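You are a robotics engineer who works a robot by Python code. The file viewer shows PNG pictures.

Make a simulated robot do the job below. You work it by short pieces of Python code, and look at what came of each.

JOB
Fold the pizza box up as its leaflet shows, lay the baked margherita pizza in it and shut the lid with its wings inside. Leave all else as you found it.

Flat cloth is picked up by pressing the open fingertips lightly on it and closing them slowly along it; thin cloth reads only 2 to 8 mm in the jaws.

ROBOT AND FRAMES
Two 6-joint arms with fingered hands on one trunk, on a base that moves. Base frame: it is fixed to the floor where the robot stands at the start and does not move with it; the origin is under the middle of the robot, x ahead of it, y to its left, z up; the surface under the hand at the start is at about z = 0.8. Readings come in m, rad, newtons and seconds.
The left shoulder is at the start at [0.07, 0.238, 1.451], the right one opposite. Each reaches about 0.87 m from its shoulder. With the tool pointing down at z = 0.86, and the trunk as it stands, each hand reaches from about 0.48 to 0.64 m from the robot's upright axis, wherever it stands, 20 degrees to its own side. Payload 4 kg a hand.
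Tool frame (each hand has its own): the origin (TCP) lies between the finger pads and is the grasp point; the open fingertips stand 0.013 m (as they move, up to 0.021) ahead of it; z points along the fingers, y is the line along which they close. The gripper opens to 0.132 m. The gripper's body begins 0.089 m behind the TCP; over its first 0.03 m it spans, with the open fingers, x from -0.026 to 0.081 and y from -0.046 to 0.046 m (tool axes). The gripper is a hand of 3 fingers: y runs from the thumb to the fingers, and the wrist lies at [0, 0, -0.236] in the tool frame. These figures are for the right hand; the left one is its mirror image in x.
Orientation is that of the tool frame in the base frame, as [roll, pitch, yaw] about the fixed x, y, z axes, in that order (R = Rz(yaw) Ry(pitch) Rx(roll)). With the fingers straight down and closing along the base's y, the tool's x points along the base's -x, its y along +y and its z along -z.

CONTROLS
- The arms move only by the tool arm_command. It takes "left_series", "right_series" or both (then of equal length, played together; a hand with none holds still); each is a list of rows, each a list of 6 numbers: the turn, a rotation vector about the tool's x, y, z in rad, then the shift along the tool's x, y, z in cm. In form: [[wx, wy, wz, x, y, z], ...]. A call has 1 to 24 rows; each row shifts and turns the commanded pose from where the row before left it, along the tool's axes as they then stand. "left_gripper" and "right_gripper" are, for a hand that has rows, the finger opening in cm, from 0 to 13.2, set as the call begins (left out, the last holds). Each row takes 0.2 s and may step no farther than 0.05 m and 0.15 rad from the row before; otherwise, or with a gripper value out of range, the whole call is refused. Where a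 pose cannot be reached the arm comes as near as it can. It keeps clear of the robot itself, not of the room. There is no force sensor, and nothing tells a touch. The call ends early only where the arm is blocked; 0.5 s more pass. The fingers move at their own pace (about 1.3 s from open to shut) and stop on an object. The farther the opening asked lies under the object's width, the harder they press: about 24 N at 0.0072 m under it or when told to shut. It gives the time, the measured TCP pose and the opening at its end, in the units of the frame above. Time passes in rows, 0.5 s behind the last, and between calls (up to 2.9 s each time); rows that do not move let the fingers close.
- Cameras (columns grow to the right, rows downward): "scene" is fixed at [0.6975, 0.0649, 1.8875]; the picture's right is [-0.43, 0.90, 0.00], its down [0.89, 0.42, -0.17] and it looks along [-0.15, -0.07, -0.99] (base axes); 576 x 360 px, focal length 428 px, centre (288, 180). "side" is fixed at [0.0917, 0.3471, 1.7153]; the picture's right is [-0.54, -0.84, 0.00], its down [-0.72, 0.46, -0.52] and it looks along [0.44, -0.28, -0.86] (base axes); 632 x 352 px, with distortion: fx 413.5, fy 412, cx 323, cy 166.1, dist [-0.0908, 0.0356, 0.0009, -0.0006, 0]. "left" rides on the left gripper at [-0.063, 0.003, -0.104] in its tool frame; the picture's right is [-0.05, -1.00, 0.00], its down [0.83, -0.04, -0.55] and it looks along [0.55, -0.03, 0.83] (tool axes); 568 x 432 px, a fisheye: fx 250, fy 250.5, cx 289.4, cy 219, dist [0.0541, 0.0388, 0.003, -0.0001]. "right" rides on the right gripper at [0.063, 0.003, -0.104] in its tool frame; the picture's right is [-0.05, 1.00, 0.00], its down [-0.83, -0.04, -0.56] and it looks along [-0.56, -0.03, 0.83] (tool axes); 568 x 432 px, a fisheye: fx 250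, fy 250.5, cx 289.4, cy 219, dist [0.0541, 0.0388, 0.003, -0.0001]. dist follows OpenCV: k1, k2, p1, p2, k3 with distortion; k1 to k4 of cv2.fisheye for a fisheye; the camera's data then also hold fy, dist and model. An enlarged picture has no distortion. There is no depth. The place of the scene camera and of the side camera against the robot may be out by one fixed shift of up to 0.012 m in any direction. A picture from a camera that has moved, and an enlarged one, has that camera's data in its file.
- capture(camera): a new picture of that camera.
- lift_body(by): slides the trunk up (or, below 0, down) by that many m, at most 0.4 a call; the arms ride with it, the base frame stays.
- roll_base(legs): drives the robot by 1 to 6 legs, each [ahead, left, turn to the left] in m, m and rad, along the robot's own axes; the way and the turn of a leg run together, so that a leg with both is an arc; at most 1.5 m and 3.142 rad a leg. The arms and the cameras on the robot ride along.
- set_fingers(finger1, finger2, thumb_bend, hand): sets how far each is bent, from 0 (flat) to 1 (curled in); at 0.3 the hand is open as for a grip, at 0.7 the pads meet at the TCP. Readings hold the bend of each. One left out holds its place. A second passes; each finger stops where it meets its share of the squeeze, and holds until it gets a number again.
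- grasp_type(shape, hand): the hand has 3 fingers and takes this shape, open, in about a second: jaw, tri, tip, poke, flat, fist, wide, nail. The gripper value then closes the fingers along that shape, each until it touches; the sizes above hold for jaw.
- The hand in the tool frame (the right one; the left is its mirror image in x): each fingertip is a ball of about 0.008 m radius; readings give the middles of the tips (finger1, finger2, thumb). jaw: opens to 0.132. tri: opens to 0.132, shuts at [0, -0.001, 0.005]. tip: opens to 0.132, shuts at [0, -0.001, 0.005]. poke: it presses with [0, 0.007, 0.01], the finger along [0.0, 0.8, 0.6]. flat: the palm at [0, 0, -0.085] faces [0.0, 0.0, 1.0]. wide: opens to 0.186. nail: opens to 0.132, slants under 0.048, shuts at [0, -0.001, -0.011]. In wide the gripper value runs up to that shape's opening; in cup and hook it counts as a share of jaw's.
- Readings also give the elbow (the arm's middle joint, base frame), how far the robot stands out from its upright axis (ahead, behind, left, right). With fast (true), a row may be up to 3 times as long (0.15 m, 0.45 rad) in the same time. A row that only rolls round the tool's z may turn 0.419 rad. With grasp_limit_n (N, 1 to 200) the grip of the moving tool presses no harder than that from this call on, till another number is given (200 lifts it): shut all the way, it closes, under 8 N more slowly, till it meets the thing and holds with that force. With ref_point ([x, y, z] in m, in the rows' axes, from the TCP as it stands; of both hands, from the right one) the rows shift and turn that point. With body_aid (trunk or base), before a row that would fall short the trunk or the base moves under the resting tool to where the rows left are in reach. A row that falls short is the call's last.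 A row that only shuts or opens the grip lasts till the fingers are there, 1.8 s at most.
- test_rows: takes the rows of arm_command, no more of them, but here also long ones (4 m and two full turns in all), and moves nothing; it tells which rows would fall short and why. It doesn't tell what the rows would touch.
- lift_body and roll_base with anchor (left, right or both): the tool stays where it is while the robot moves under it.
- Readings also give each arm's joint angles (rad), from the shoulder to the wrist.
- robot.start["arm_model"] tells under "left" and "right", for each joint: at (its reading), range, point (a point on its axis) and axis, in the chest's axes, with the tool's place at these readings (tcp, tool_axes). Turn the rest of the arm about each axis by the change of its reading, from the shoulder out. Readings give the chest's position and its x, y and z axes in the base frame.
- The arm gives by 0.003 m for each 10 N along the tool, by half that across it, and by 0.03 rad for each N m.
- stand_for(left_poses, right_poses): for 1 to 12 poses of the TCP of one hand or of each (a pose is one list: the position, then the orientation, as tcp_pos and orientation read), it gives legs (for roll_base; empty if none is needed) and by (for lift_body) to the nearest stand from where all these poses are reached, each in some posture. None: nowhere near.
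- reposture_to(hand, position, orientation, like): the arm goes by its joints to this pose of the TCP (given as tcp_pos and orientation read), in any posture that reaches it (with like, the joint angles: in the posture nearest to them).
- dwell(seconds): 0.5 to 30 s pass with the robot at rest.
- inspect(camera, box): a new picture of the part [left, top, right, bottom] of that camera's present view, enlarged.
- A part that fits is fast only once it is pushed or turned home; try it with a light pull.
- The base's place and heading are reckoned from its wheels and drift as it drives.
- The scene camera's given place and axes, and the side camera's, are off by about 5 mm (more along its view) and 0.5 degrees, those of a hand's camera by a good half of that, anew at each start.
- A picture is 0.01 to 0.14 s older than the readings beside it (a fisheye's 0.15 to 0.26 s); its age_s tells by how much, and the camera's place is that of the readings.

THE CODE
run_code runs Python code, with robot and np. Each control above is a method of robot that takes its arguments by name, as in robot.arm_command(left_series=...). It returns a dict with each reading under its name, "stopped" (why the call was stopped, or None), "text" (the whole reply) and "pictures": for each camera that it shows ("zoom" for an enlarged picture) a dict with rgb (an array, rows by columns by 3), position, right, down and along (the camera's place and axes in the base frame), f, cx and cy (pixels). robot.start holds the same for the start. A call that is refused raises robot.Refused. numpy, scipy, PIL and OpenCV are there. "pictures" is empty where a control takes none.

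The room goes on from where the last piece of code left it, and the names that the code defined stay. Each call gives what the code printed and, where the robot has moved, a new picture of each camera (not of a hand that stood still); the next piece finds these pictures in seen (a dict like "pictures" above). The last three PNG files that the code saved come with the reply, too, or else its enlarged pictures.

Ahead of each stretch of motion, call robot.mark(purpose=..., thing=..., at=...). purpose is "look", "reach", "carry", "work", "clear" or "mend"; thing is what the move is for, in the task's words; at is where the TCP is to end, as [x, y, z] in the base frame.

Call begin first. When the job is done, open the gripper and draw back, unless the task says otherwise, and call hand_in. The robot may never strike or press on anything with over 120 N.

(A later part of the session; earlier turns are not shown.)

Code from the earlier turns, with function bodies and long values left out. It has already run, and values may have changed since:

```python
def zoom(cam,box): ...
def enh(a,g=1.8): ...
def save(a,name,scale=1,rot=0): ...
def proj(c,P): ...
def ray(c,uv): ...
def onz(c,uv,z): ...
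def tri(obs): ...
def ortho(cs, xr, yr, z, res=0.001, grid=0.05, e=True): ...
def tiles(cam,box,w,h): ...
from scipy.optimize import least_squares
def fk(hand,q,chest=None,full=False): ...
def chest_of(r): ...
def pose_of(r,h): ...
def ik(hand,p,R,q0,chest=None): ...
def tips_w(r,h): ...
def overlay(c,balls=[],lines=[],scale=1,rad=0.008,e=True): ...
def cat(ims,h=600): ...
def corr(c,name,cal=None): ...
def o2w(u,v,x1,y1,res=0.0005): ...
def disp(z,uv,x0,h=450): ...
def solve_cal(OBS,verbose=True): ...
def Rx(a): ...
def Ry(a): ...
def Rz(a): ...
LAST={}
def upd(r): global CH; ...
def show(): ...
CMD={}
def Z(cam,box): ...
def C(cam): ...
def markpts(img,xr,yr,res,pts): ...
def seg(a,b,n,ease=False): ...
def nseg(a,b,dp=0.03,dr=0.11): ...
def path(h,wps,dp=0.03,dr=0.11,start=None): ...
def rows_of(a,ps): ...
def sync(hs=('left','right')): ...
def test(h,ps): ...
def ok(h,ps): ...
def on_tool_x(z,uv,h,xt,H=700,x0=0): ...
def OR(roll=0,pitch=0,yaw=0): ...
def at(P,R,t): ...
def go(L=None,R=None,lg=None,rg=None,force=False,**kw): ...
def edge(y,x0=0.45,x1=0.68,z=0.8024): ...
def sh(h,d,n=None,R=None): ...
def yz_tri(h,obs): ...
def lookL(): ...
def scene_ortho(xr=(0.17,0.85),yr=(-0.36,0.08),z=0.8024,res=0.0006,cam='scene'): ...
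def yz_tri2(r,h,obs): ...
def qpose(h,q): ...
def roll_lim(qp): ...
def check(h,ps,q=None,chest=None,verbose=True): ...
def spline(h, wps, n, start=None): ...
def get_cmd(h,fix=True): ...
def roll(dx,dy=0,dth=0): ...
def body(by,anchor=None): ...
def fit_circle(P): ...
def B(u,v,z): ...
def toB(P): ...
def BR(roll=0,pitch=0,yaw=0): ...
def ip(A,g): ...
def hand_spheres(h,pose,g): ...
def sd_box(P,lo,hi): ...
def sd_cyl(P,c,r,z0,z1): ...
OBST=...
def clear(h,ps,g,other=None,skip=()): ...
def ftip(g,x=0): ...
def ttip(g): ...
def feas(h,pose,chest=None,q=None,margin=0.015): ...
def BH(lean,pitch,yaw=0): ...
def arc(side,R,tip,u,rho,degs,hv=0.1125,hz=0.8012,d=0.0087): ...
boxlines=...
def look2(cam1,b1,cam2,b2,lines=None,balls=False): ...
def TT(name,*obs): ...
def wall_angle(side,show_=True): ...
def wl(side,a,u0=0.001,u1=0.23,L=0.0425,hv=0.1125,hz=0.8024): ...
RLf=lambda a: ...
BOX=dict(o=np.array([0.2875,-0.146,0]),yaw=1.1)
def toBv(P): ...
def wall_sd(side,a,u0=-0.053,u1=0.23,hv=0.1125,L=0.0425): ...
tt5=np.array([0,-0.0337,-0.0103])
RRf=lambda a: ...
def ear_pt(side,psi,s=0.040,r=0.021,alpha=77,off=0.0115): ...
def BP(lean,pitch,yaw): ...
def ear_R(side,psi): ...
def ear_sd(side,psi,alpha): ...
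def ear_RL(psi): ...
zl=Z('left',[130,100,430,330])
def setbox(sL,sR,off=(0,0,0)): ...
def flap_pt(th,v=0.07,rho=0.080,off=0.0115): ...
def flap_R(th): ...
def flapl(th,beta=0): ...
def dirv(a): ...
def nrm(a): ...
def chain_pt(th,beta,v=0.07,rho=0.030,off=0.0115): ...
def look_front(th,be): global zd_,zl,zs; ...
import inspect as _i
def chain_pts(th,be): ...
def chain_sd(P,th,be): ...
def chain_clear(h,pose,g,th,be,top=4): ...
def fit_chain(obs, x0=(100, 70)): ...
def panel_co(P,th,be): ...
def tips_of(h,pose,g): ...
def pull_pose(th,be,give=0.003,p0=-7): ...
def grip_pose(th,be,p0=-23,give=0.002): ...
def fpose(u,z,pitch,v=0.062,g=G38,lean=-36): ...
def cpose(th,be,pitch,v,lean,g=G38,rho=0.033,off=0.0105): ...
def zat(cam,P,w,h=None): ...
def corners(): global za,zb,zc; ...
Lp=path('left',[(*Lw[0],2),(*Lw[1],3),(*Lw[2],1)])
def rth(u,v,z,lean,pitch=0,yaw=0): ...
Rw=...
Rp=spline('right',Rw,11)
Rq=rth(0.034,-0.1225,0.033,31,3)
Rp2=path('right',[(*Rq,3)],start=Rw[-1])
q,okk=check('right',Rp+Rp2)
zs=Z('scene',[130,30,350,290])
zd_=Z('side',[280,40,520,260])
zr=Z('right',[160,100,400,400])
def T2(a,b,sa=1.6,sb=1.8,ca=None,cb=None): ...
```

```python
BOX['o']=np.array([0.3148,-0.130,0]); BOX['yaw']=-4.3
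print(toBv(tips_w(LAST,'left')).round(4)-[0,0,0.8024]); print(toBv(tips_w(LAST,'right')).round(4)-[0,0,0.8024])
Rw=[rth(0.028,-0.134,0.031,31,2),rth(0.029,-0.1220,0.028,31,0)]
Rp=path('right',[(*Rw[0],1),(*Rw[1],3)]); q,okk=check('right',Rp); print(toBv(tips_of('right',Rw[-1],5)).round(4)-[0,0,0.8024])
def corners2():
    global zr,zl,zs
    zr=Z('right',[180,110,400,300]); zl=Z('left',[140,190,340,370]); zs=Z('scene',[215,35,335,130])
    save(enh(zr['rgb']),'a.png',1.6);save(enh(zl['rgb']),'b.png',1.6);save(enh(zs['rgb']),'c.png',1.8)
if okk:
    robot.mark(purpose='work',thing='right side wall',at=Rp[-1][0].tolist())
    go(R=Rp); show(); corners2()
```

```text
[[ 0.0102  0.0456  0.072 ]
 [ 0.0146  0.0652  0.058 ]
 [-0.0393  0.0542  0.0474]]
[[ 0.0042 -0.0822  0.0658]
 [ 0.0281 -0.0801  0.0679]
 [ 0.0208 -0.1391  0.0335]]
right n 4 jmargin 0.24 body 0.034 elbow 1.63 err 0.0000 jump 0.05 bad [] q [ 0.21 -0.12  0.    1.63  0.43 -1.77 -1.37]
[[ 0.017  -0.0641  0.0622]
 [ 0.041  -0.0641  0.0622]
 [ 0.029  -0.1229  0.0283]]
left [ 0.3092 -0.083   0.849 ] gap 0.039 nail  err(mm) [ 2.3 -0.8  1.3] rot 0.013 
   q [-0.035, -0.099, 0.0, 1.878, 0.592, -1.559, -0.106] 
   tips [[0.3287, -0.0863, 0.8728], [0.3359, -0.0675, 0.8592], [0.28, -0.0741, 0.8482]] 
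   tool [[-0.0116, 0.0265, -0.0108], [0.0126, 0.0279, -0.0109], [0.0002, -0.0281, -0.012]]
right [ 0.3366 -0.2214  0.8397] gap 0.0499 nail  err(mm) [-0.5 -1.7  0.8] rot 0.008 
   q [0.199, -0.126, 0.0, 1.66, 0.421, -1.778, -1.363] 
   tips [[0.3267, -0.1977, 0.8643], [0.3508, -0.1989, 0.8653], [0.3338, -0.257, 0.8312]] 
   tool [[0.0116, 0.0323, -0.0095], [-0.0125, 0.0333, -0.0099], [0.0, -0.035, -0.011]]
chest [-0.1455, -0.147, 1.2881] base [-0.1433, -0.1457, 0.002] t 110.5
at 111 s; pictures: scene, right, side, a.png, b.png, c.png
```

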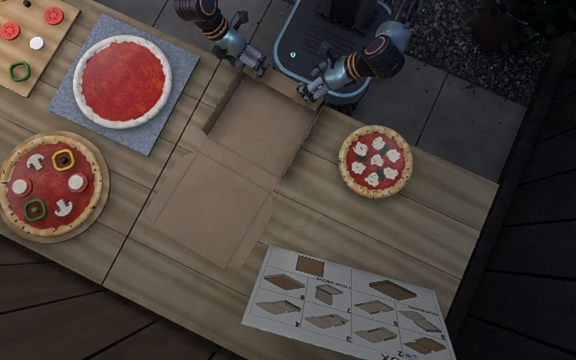

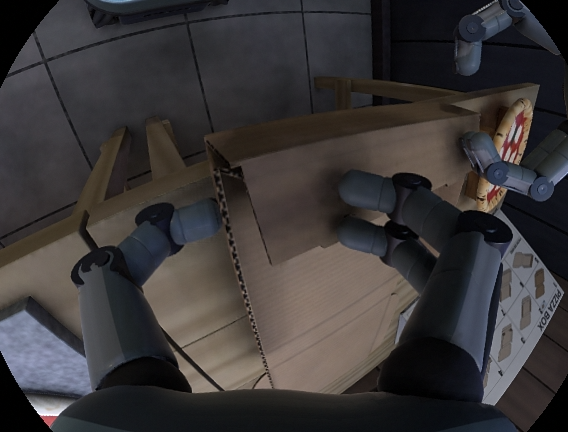

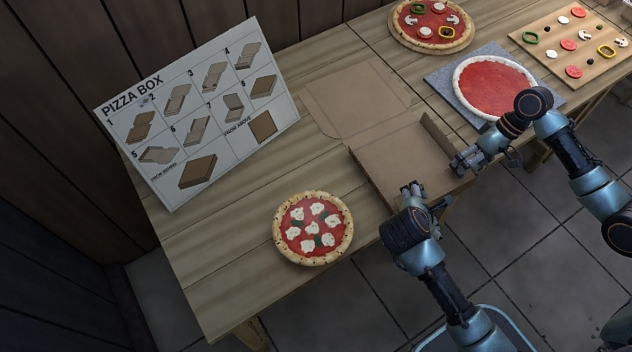

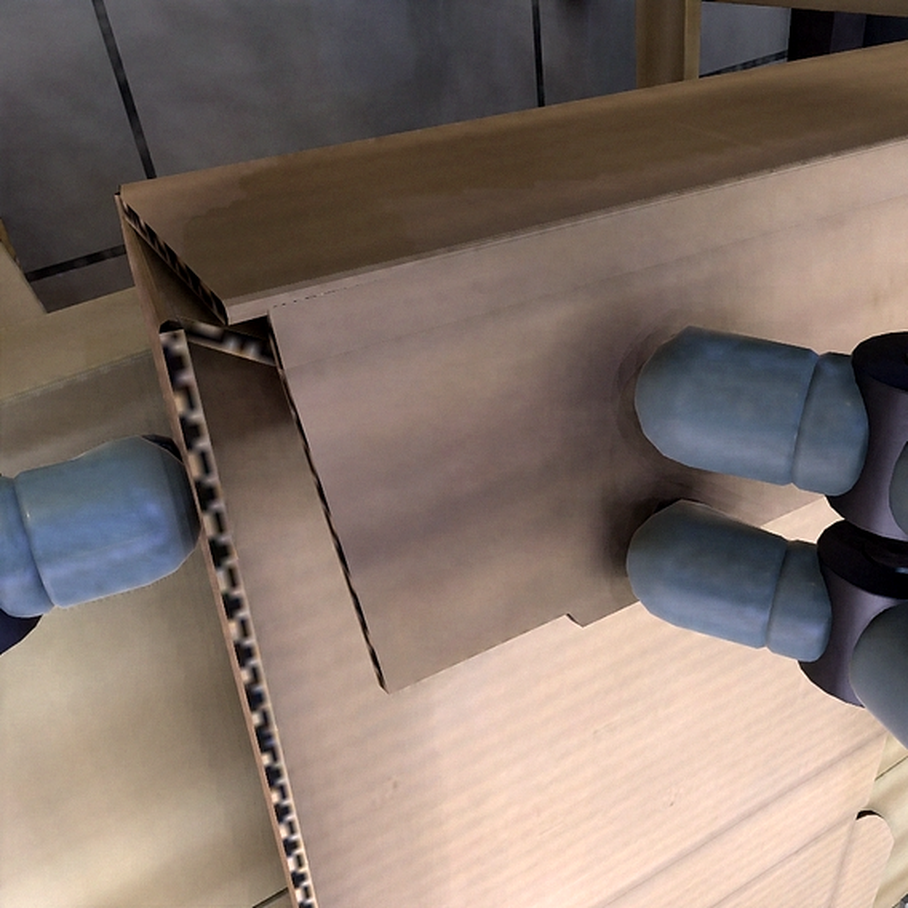

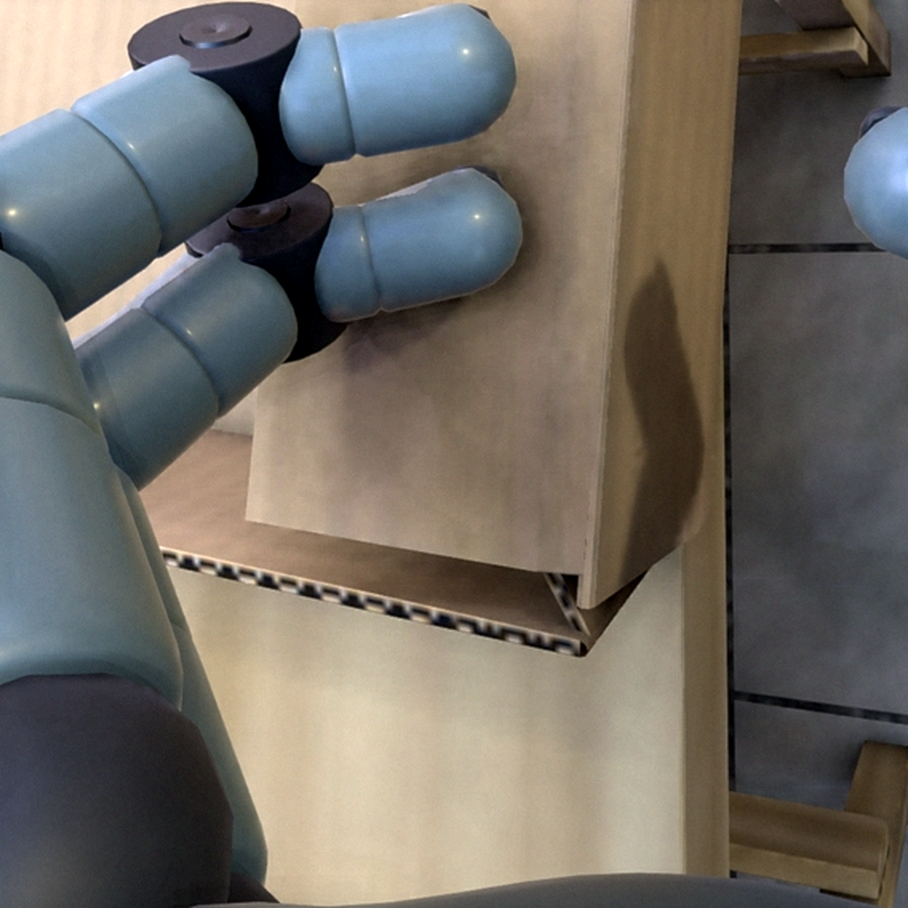

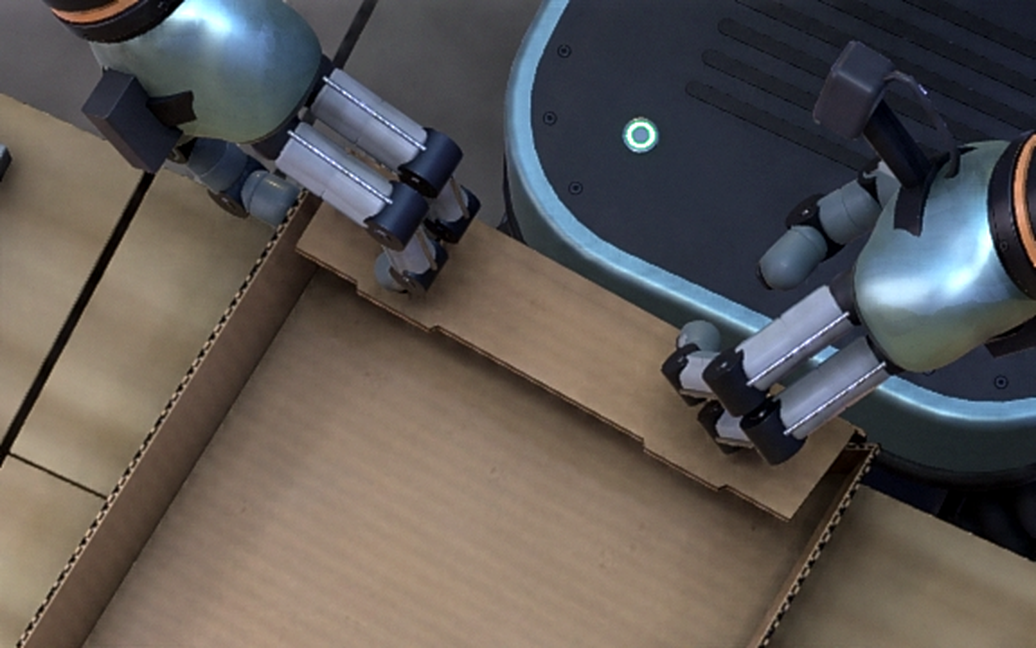

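```python
Rw=[rth(0.029,-0.1220,0.0245,31,-2,0),(None,None)]
R1=Rz(8)@BH(31,-3,0); Rw[1]=at(B(0.029,-0.1195,0.8024+0.0235),R1,tt5)
Rp=path('right',[(*Rw[0],1),(*Rw[1],3)]); q,okk=check('right',Rp); print(toBv(tips_of('right',Rw[-1],5)).round(4)-[0,0,0.8024])
pL,RL_=CMD['left']; Lp=path('left',[(pL+np.array([0,0,-0.001]),RL_,1),(pL+BR([-0.007,0,-0.001]) if False else pL+Rz(BOX['yaw'])@np.array([-0.007,0,-0.001]),RL_,3)]); check('left',Lp)
if okk:
    robot.mark(purpose='work',thing='right side wall and inner panel',at=Rp[-1][0].tolist())
    go(L=Lp,R=Rp); show(); corners2()
```

```text
right n 4 jmargin 0.16 body 0.032 elbow 1.53 err 0.0000 jump 0.06 bad [] q [ 0.28 -0.13  0.    1.53  0.44 -1.85 -1.47]
[[ 0.0109 -0.0636  0.0583]
 [ 0.0346 -0.0603  0.057 ]
 [ 0.0291 -0.1204  0.0238]]
left n 4 jmargin 0.31 body 0.065 elbow 1.86 err 0.0000 jump 0.02 bad [] q [-0.05 -0.09  0.    1.89  0.6  -1.56 -0.1 ]
left [ 0.3047 -0.0815  0.8479] gap 0.0393 nail  err(mm) [4.8 0.2 1.2] rot 0.012 
   q [-0.056, -0.098, 0.0, 1.895, 0.593, -1.555, -0.11] 
   tips [[0.3241, -0.0848, 0.8717], [0.3324, -0.0667, 0.8586], [0.2755, -0.0725, 0.8471]] 
   tool [[-0.0116, 0.0265, -0.0108], [0.0121, 0.029, -0.0107], [0.0002, -0.0281, -0.012]]
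right [ 0.334  -0.2187  0.8357] gap 0.0501 nail  err(mm) [ 1.  -1.5  1.3] rot 0.008 
   q [0.271, -0.12, 0.0, 1.555, 0.438, -1.855, -1.461] 
   tips [[0.3223, -0.1964, 0.8609], [0.3464, -0.1932, 0.86], [0.3356, -0.2524, 0.8275]] 
   tool [[0.0116, 0.0323, -0.0095], [-0.0127, 0.034, -0.0088], [0.0, -0.0332, -0.0102]]
chest [-0.1466, -0.147, 1.2876] base [-0.1432, -0.1456, 0.002] t 111.9
at 112 s; pictures: scene, right, left, side, a.png, b.png, c.png
```

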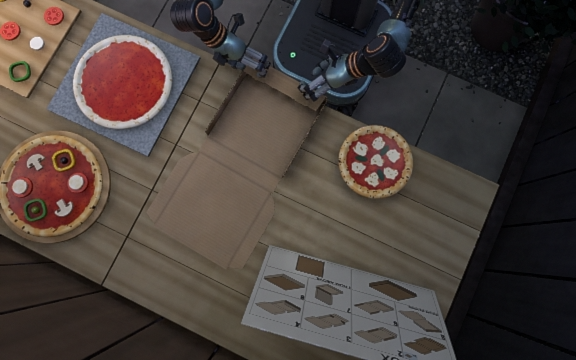

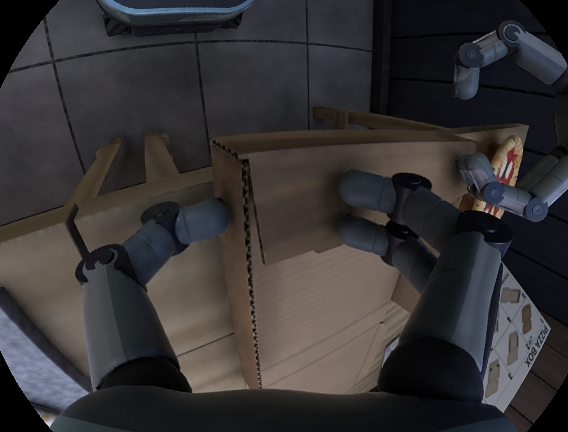

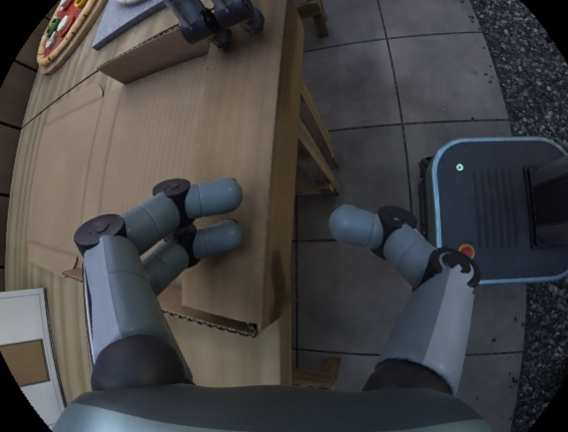

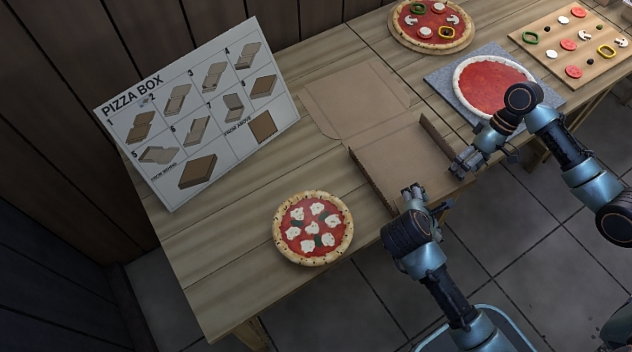

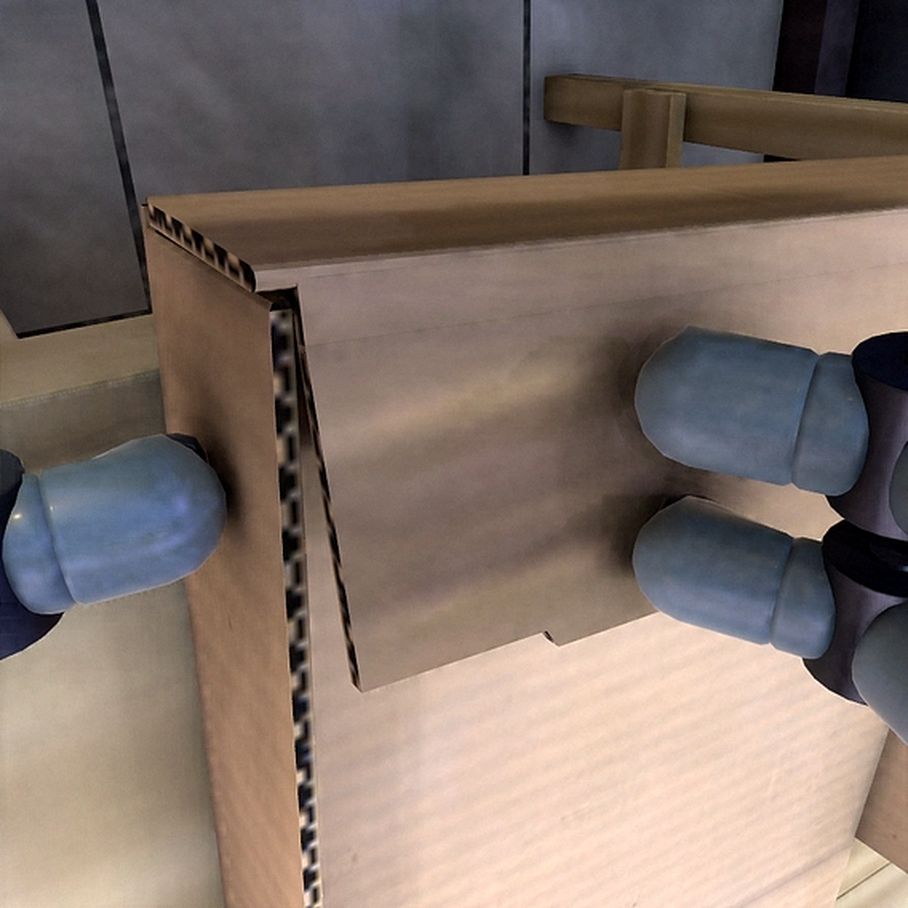

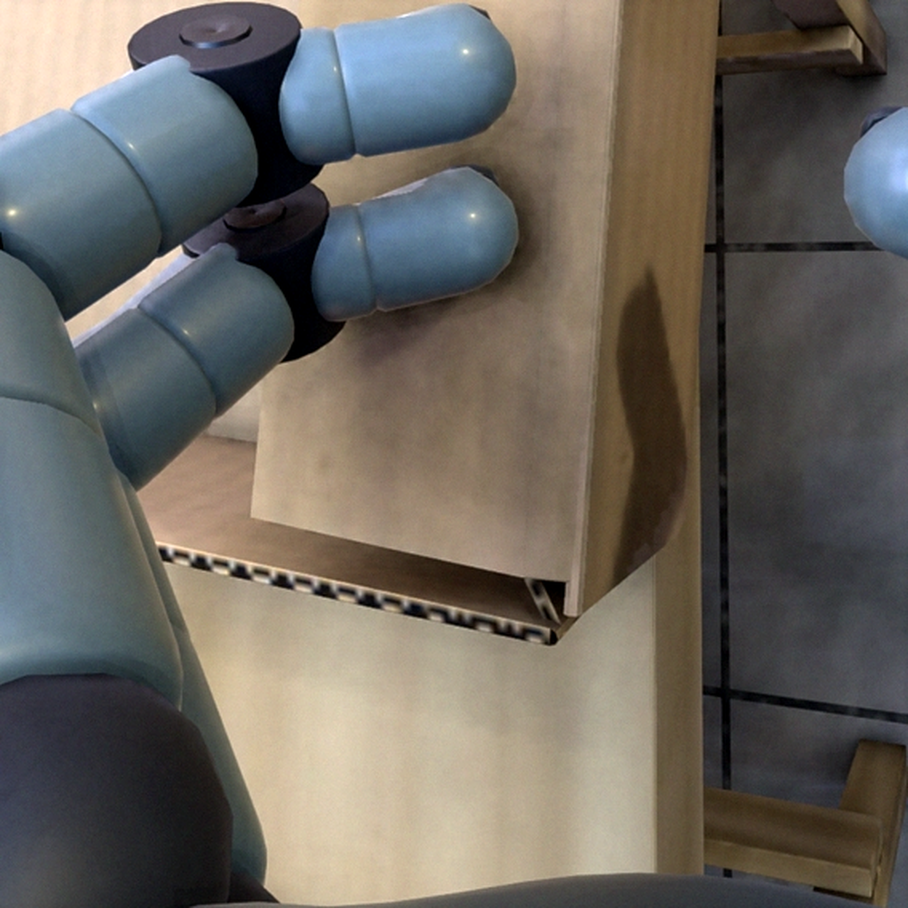

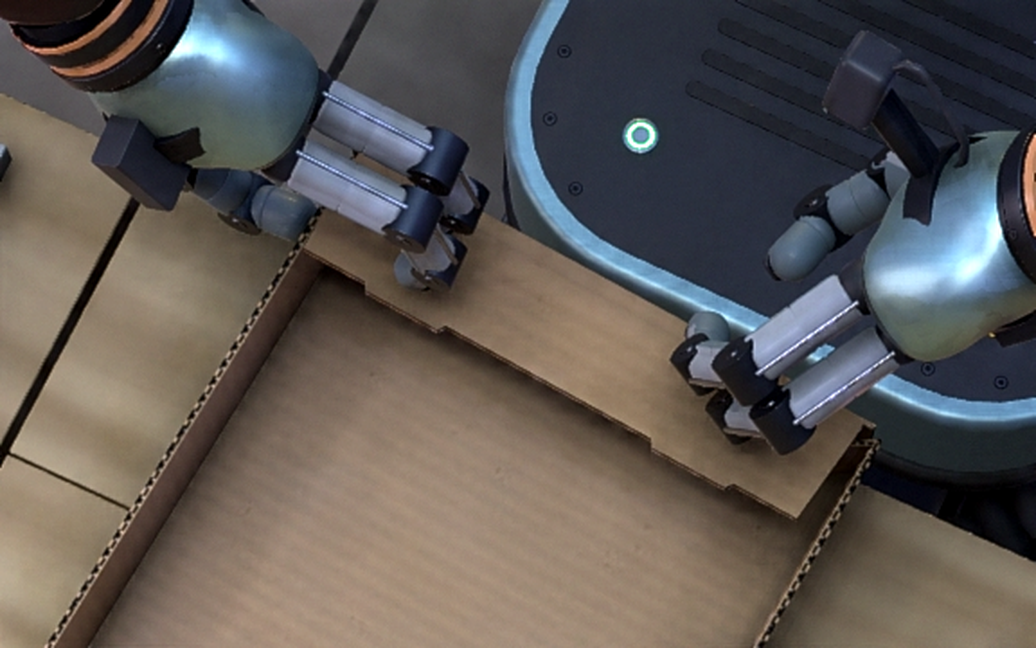

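```python
R2=Rz(2)@BH(31,-12,0); Rw=at(B(0.0355,-0.1200,0.8024+0.0165),R2,tt5)
Rp=path('right',[(*Rw,4)]); q,okk=check('right',Rp); print(toBv(tips_of('right',Rw,5)).round(4)-[0,0,0.8024]); clear('right',Rp,5,skip=('flap','wallR'))
pL,RL_=CMD['left']; Lp=path('left',[(pL+Rz(BOX['yaw'])@np.array([0.004,0,0.002]),RL_,2)]); check('left',Lp)
if okk:
    robot.mark(purpose='work',thing='inner panel of the front wall',at=Rp[-1][0].tolist())
    go(L=Lp,R=Rp); show(); corners2()
```

```text
right n 4 jmargin 0.15 body 0.039 elbow 1.36 err 0.0000 jump 0.07 bad [] q [ 0.38 -0.1   0.    1.36  0.48 -1.86 -1.32]
[[ 0.0289 -0.0623  0.0524]
 [ 0.0523 -0.0615  0.0474]
 [ 0.0356 -0.1209  0.0168]]
right clear: {'table': '9mm@3 th_1'}
left n 2 jmargin 0.31 body 0.065 elbow 1.88 err 0.0000 jump 0.02 bad [] q [-0.04 -0.09  0.    1.88  0.6  -1.57 -0.1 ]
left [ 0.3048 -0.0801  0.8484] gap 0.0378 nail  err(mm) [ 0.9  1.9 -0.3] rot 0.002 
   q [-0.045, -0.098, 0.0, 1.888, 0.595, -1.567, -0.101] 
   tips [[0.3245, -0.0833, 0.8719], [0.3307, -0.0653, 0.8583], [0.2756, -0.0712, 0.8479]] 
   tool [[-0.0116, 0.0265, -0.0108], [0.0119, 0.0271, -0.0107], [0.0002, -0.0281, -0.012]]
right [ 0.3449 -0.2169  0.8295] gap 0.0505 nail  err(mm) [0.6 1.3 2.3] rot 0.012 
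   q [0.365, -0.099, 0.0, 1.386, 0.494, -1.864, -1.316] 
   tips [[0.3393, -0.1941, 0.8563], [0.3632, -0.1931, 0.8517], [0.3421, -0.251, 0.8199]] 
   tool [[0.0116, 0.0323, -0.0095], [-0.0127, 0.034, -0.0088], [-0.0004, -0.0342, -0.0096]]
chest [-0.1467, -0.1449, 1.2874] base [-0.1432, -0.1456, 0.002] t 113.9
at 114 s; pictures: scene, right, side, a.png, b.png, c.png
```

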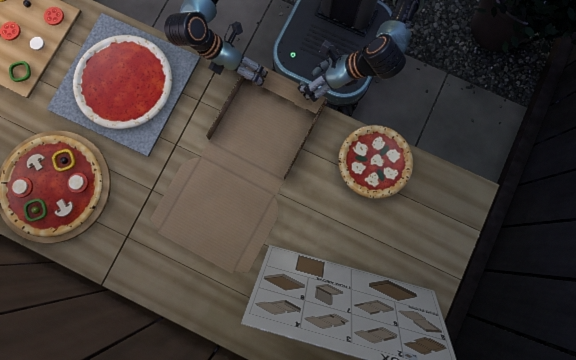

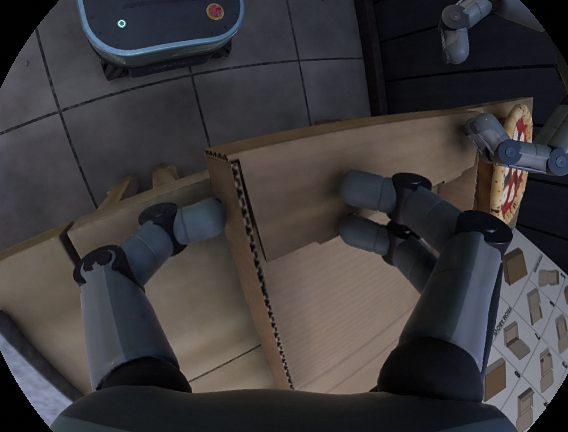

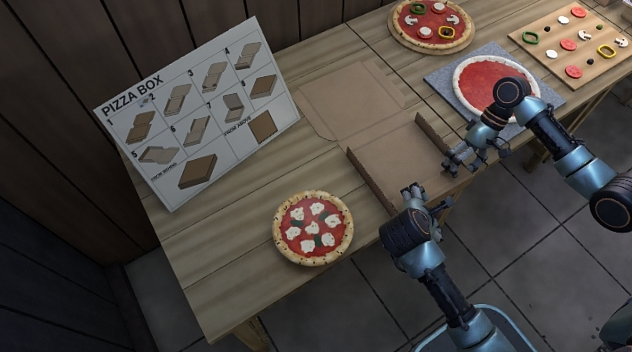

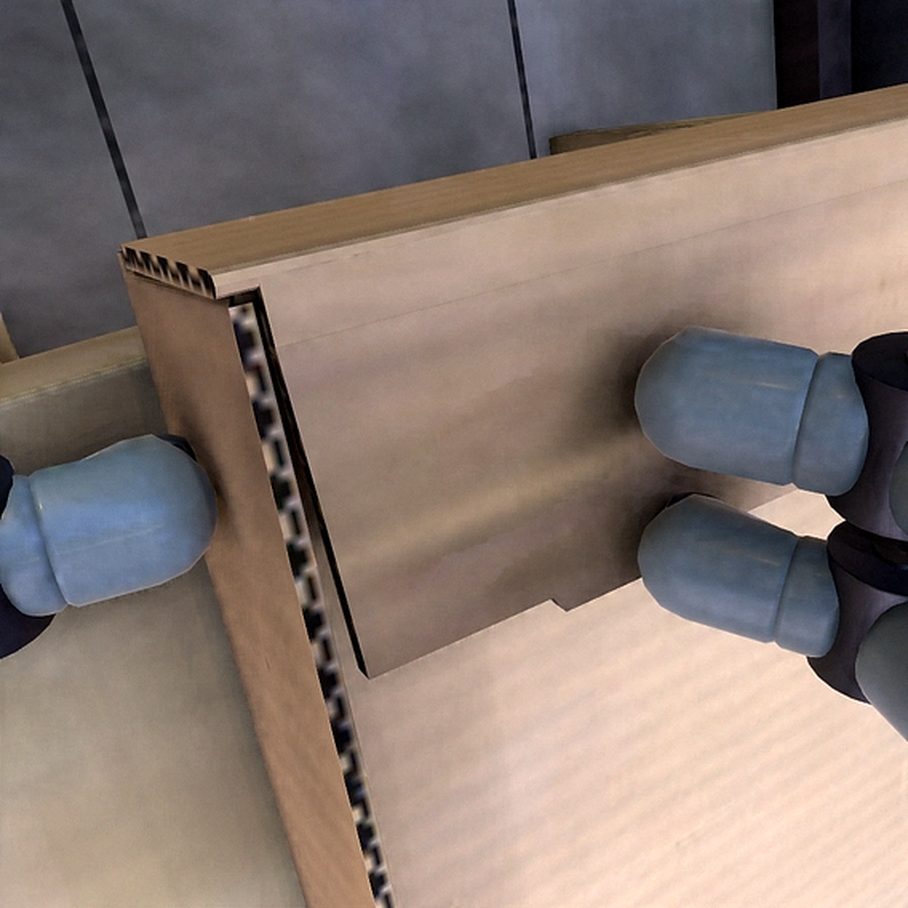

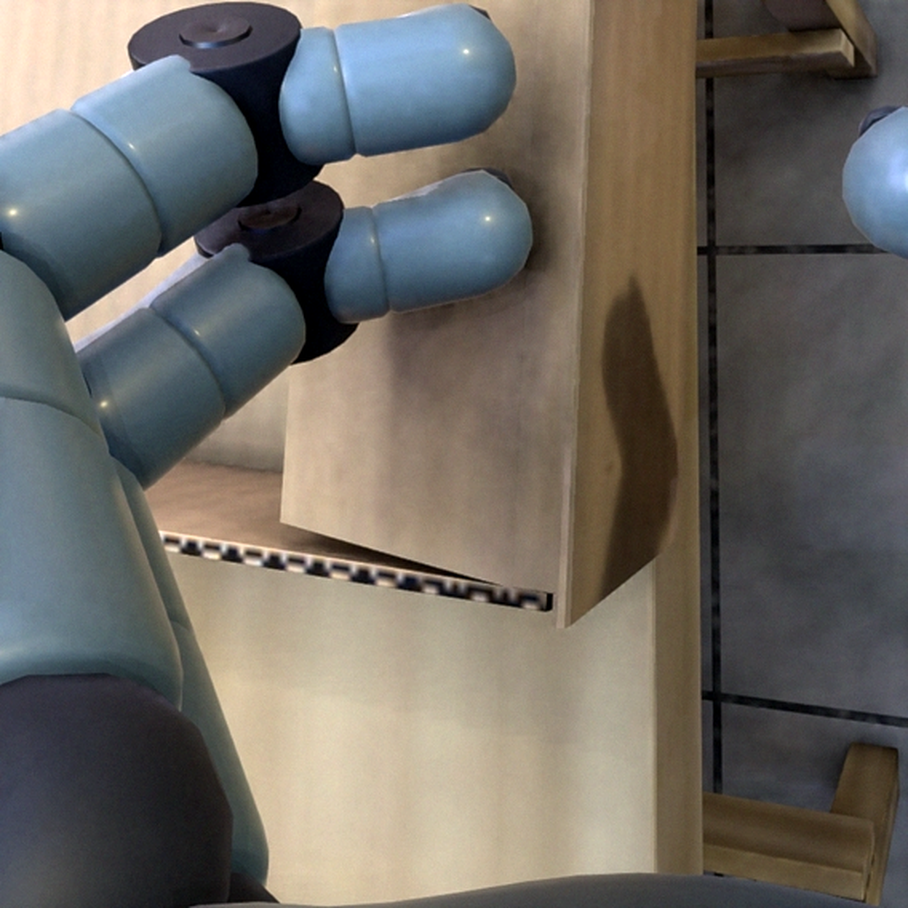

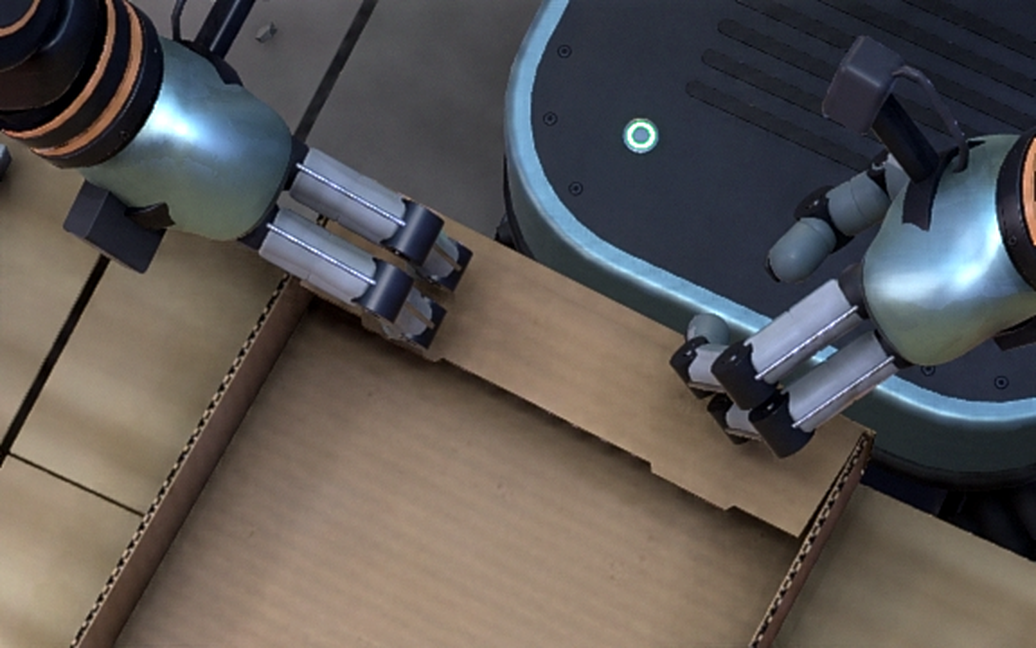

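```python
def fit_box(pts,lines=()):
    # pts: (cam, px, box-frame point), lines: (cam, px, boxA, boxB)
    def W(x,p): return np.array([x[0],x[1],0])+Rz(x[2])@np.array(p,float)
    def res(x):
        r=[]
        for c,px,p in pts:
            d=ray(c,np.array(px,float)); P=W(x,p)-c['position']; e=P-d*(P@d); r+=[e@c['right']*1000,e@c['down']*1000]
        for c,px,a,b in lines:
            d=ray(c,np.array(px,float)); A=W(x,a); n=np.cross(d,W(x,b)-A); n/=np.linalg.norm(n); r.append((A-c['position'])@n*1000)
        return r
    s=least_squares(res,[*BOX['o'][:2],BOX['yaw']]); BOX['o']=np.array([s.x[0],s.x[1],0]); BOX['yaw']=float(s.x[2]); print('BOX',s.x.round(4),'res',np.round(s.fun,1))
A=np.array
fit_box([(zl,A([570,627])/1.6,(-0.0024,0.1145,0.8474)),(zl,A([670,548])/1.6,(-0.0024,0.1145,0.8024)),(zr,A([214,272])/1.6,(-0.0024,-0.1145,0.8474)),(zr,A([122,247])/1.6,(-0.0024,-0.1145,0.8024)),(zs,A([873,433])/1.8,(-0.0024,0.1145,0.8474))],
 [(zs,A([115,648])/1.8,(0,-0.1125,0.8024),(0.2,-0.1125,0.8024)),(zs,A([305,305])/1.8,(0,-0.1125,0.8024),(0.2,-0.1125,0.8024))])
print(toBv(tips_w(LAST,'left')).round(4)-[0,0,0.8024]); print(toBv(tips_w(LAST,'right')).round(4)-[0,0,0.8024])
def ch2(th,b1,b2):
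    P=np.zeros(2); pts=[P]
    for L,a in ((0.045,th),(0.006,th+b1),(0.0405,th+b1+b2)):
        P=P+L*dirv(a); pts.append(P)
    return np.array(pts)
def ch2l(th,b1,b2):
    pts=ch2(th,b1,b2)+[0,0.8024]
    return [[B(p[0],-0.107,p[1]),B(p[0],0.107,p[1])] for p in pts[1:]]+[[B(p[0],s*0.107,p[1]) for p in pts] for s in (1,-1)]
Ls=ch2l(90,85,15)
save(overlay(zr,[],Ls,1.6),'a.png');save(overlay(zl,[],Ls,1.6),'b.png');save(overlay(zs,[],Ls,1.8),'c.png')
```

```text
BOX [ 0.3211 -0.1269 -2.3944] res [-0.8  0.5  1.  -2.1  1.1  0.7 -0.1  1.3  3.7 -0.4  2.5 -0.3]
[[ 0.0016  0.0436  0.0695]
 [ 0.0071  0.0619  0.0559]
 [-0.0478  0.0538  0.0455]]
[[ 0.0211 -0.0664  0.0539]
 [ 0.0449 -0.0645  0.0493]
 [ 0.0263 -0.1231  0.0175]]
at 114 s; pictures: a.png, b.png, c.png
```

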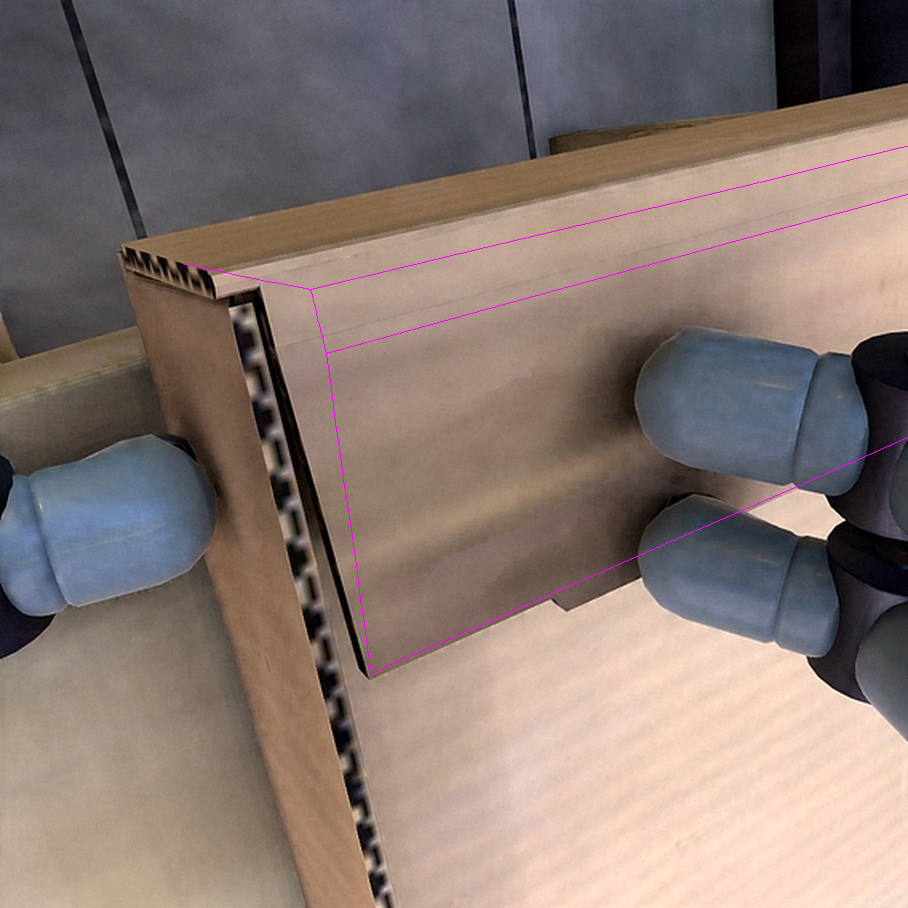

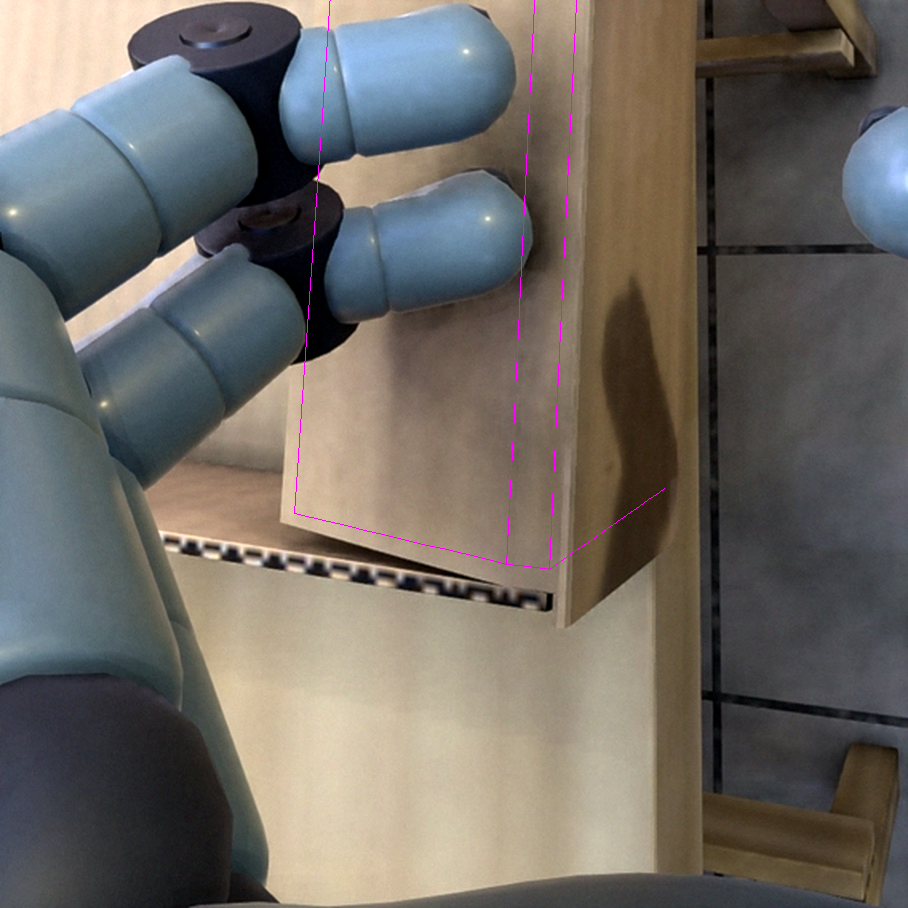

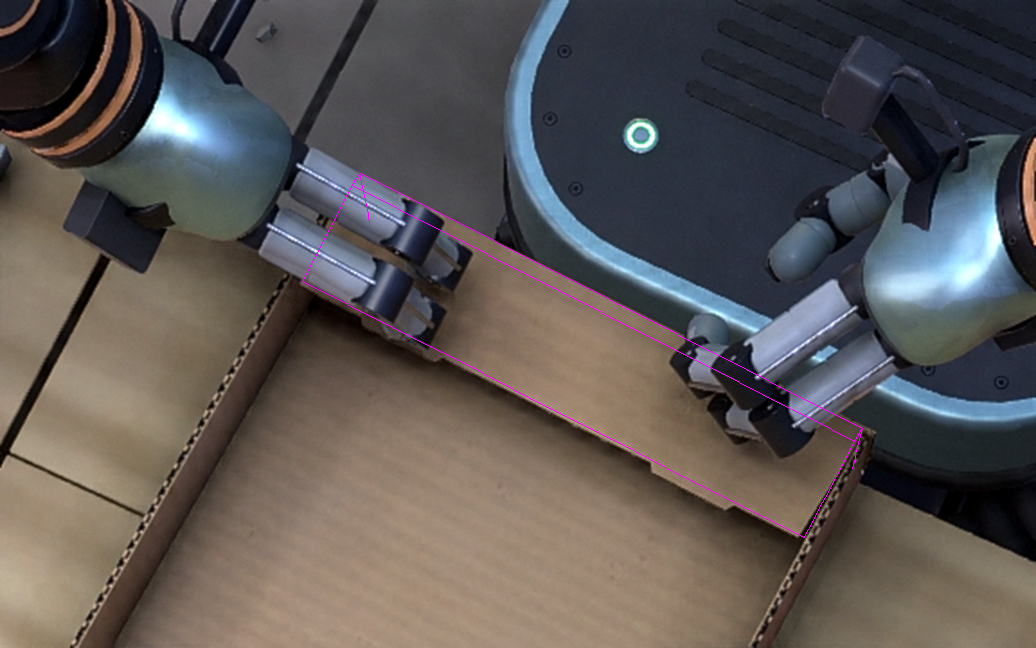

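```python
OBST['wallR']=wall_sd(-1,90,u0=0.0); OBST['wallL']=wall_sd(1,90,u0=0.0); OBST['flap']=lambda P: chain_sd(P,90,100).min(0)
def spose(s,pitch,g,v=0.058,rho=0.031,off=0.0105,lean=-37):
    t=np.radians(s); return fpose(0.006+rho*np.cos(t)+off*np.sin(t),0.044-rho*np.sin(t)+off*np.cos(t),pitch,v,g,lean)
wps=[fpose(0.028,0.058,17,0.060,3.5,-38),spose(10,15,3.5,off=0.012),spose(25,13,3.5,off=0.009),spose(40,10,3.5,off=0.008)]
Lp=spline('left',wps,8); q,okk=check('left',Lp); clear('left',Lp,3.5,([pose_of(LAST,'right')],5),skip=('flap',))
for w in wps: print((toBv(tips_of('left',w,3.5))-[0,0,0.8024]).round(4).tolist())
e1=spose(70,4,2.3); e2=spose(90,0,1.3,rho=0.029)
for w,g in ((e1,2.3),(e2,1.3)): check('left',[w]); clear('left',[w],g,([pose_of(LAST,'right')],5),skip=('flap',)); print((toBv(tips_of('left',w,g))-[0,0,0.8024]).round(4).tolist())
if okk:
    robot.mark(purpose='work',thing='inner panel of the front wall',at=Lp[-1][0].tolist())
    go(L=Lp,lg=3.5); show(); corners2(); print((toBv(tips_w(LAST,'left'))-[0,0,0.8024]).round(4))
```

```text
left n 8 jmargin 0.29 body 0.046 elbow 1.65 err 0.0000 jump 0.04 bad [] q [ 0.13 -0.11  0.    1.65  0.55 -1.63 -0.06]
left clear: {'table': '25mm@7 f2_0', 'wallL': '30mm@7 f2_2'}
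[[0.0229, 0.0411, 0.0719], [0.028, 0.06, 0.058], [-0.025, 0.0527, 0.0493]]
[[0.0341, 0.0388, 0.0642], [0.0386, 0.058, 0.0504], [-0.0146, 0.0506, 0.0435]]
[[0.0338, 0.0388, 0.0529], [0.0379, 0.058, 0.0391], [-0.0155, 0.0506, 0.034]]
[[0.0316, 0.0388, 0.0443], [0.0349, 0.058, 0.0302], [-0.0187, 0.0506, 0.0279]]
left n 1 jmargin 0.30 body 0.057 elbow 1.56 err 0.0000 jump 0.32 bad [] q [ 0.18 -0.1   0.    1.56  0.55 -1.68 -0.  ]
left clear: {'table': '13mm@0 f2_0', 'wallL': '20mm@0 f2_2'}
[[0.0246, 0.0388, 0.0328], [0.0265, 0.058, 0.0185], [-0.0149, 0.0503, 0.0229]]
left n 1 jmargin 0.28 body 0.059 elbow 1.53 err 0.0000 jump 0.36 bad [] q [ 0.21 -0.1   0.    1.53  0.56 -1.73  0.03]
left clear: {'table': '9mm@0 f2_0', 'wallL': '18mm@0 f2_2'}
[[0.0157, 0.0388, 0.0294], [0.0165, 0.058, 0.015], [-0.0141, 0.05, 0.0225]]
left [ 0.3357 -0.0861  0.8413] gap 0.0368 nail  err(mm) [ 3.7 -1.7 15. ] rot 0.041 
   q [0.124, -0.113, 0.0, 1.7, 0.543, -1.637, -0.059] 
   tips [[0.3559, -0.0912, 0.8621], [0.362, -0.0697, 0.8522], [0.3082, -0.0764, 0.8443]] 
   tool [[-0.0121, 0.0248, -0.0103], [0.0119, 0.0269, -0.0147], [0.0005, -0.0266, -0.0122]]
right [ 0.3442 -0.2191  0.8302] gap 0.0485 nail  err(mm) [-0.1 -0.9  3. ] rot 0.011 
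   q [0.368, -0.099, 0.0, 1.377, 0.492, -1.859, -1.316] 
   tips [[0.3387, -0.1962, 0.8569], [0.362, -0.1983, 0.8518], [0.3407, -0.2521, 0.822]] 
   tool [[0.0116, 0.0323, -0.0095], [-0.0123, 0.0311, -0.0098], [0.0005, -0.0327, -0.01]]
chest [-0.1494, -0.1472, 1.288] base [-0.1432, -0.1457, 0.002] t 116.0
[[ 0.0333  0.0371  0.0597]
 [ 0.0385  0.0589  0.0498]
 [-0.0149  0.0499  0.0419]]
at 116 s; pictures: scene, left, side, a.png, b.png, c.png
```

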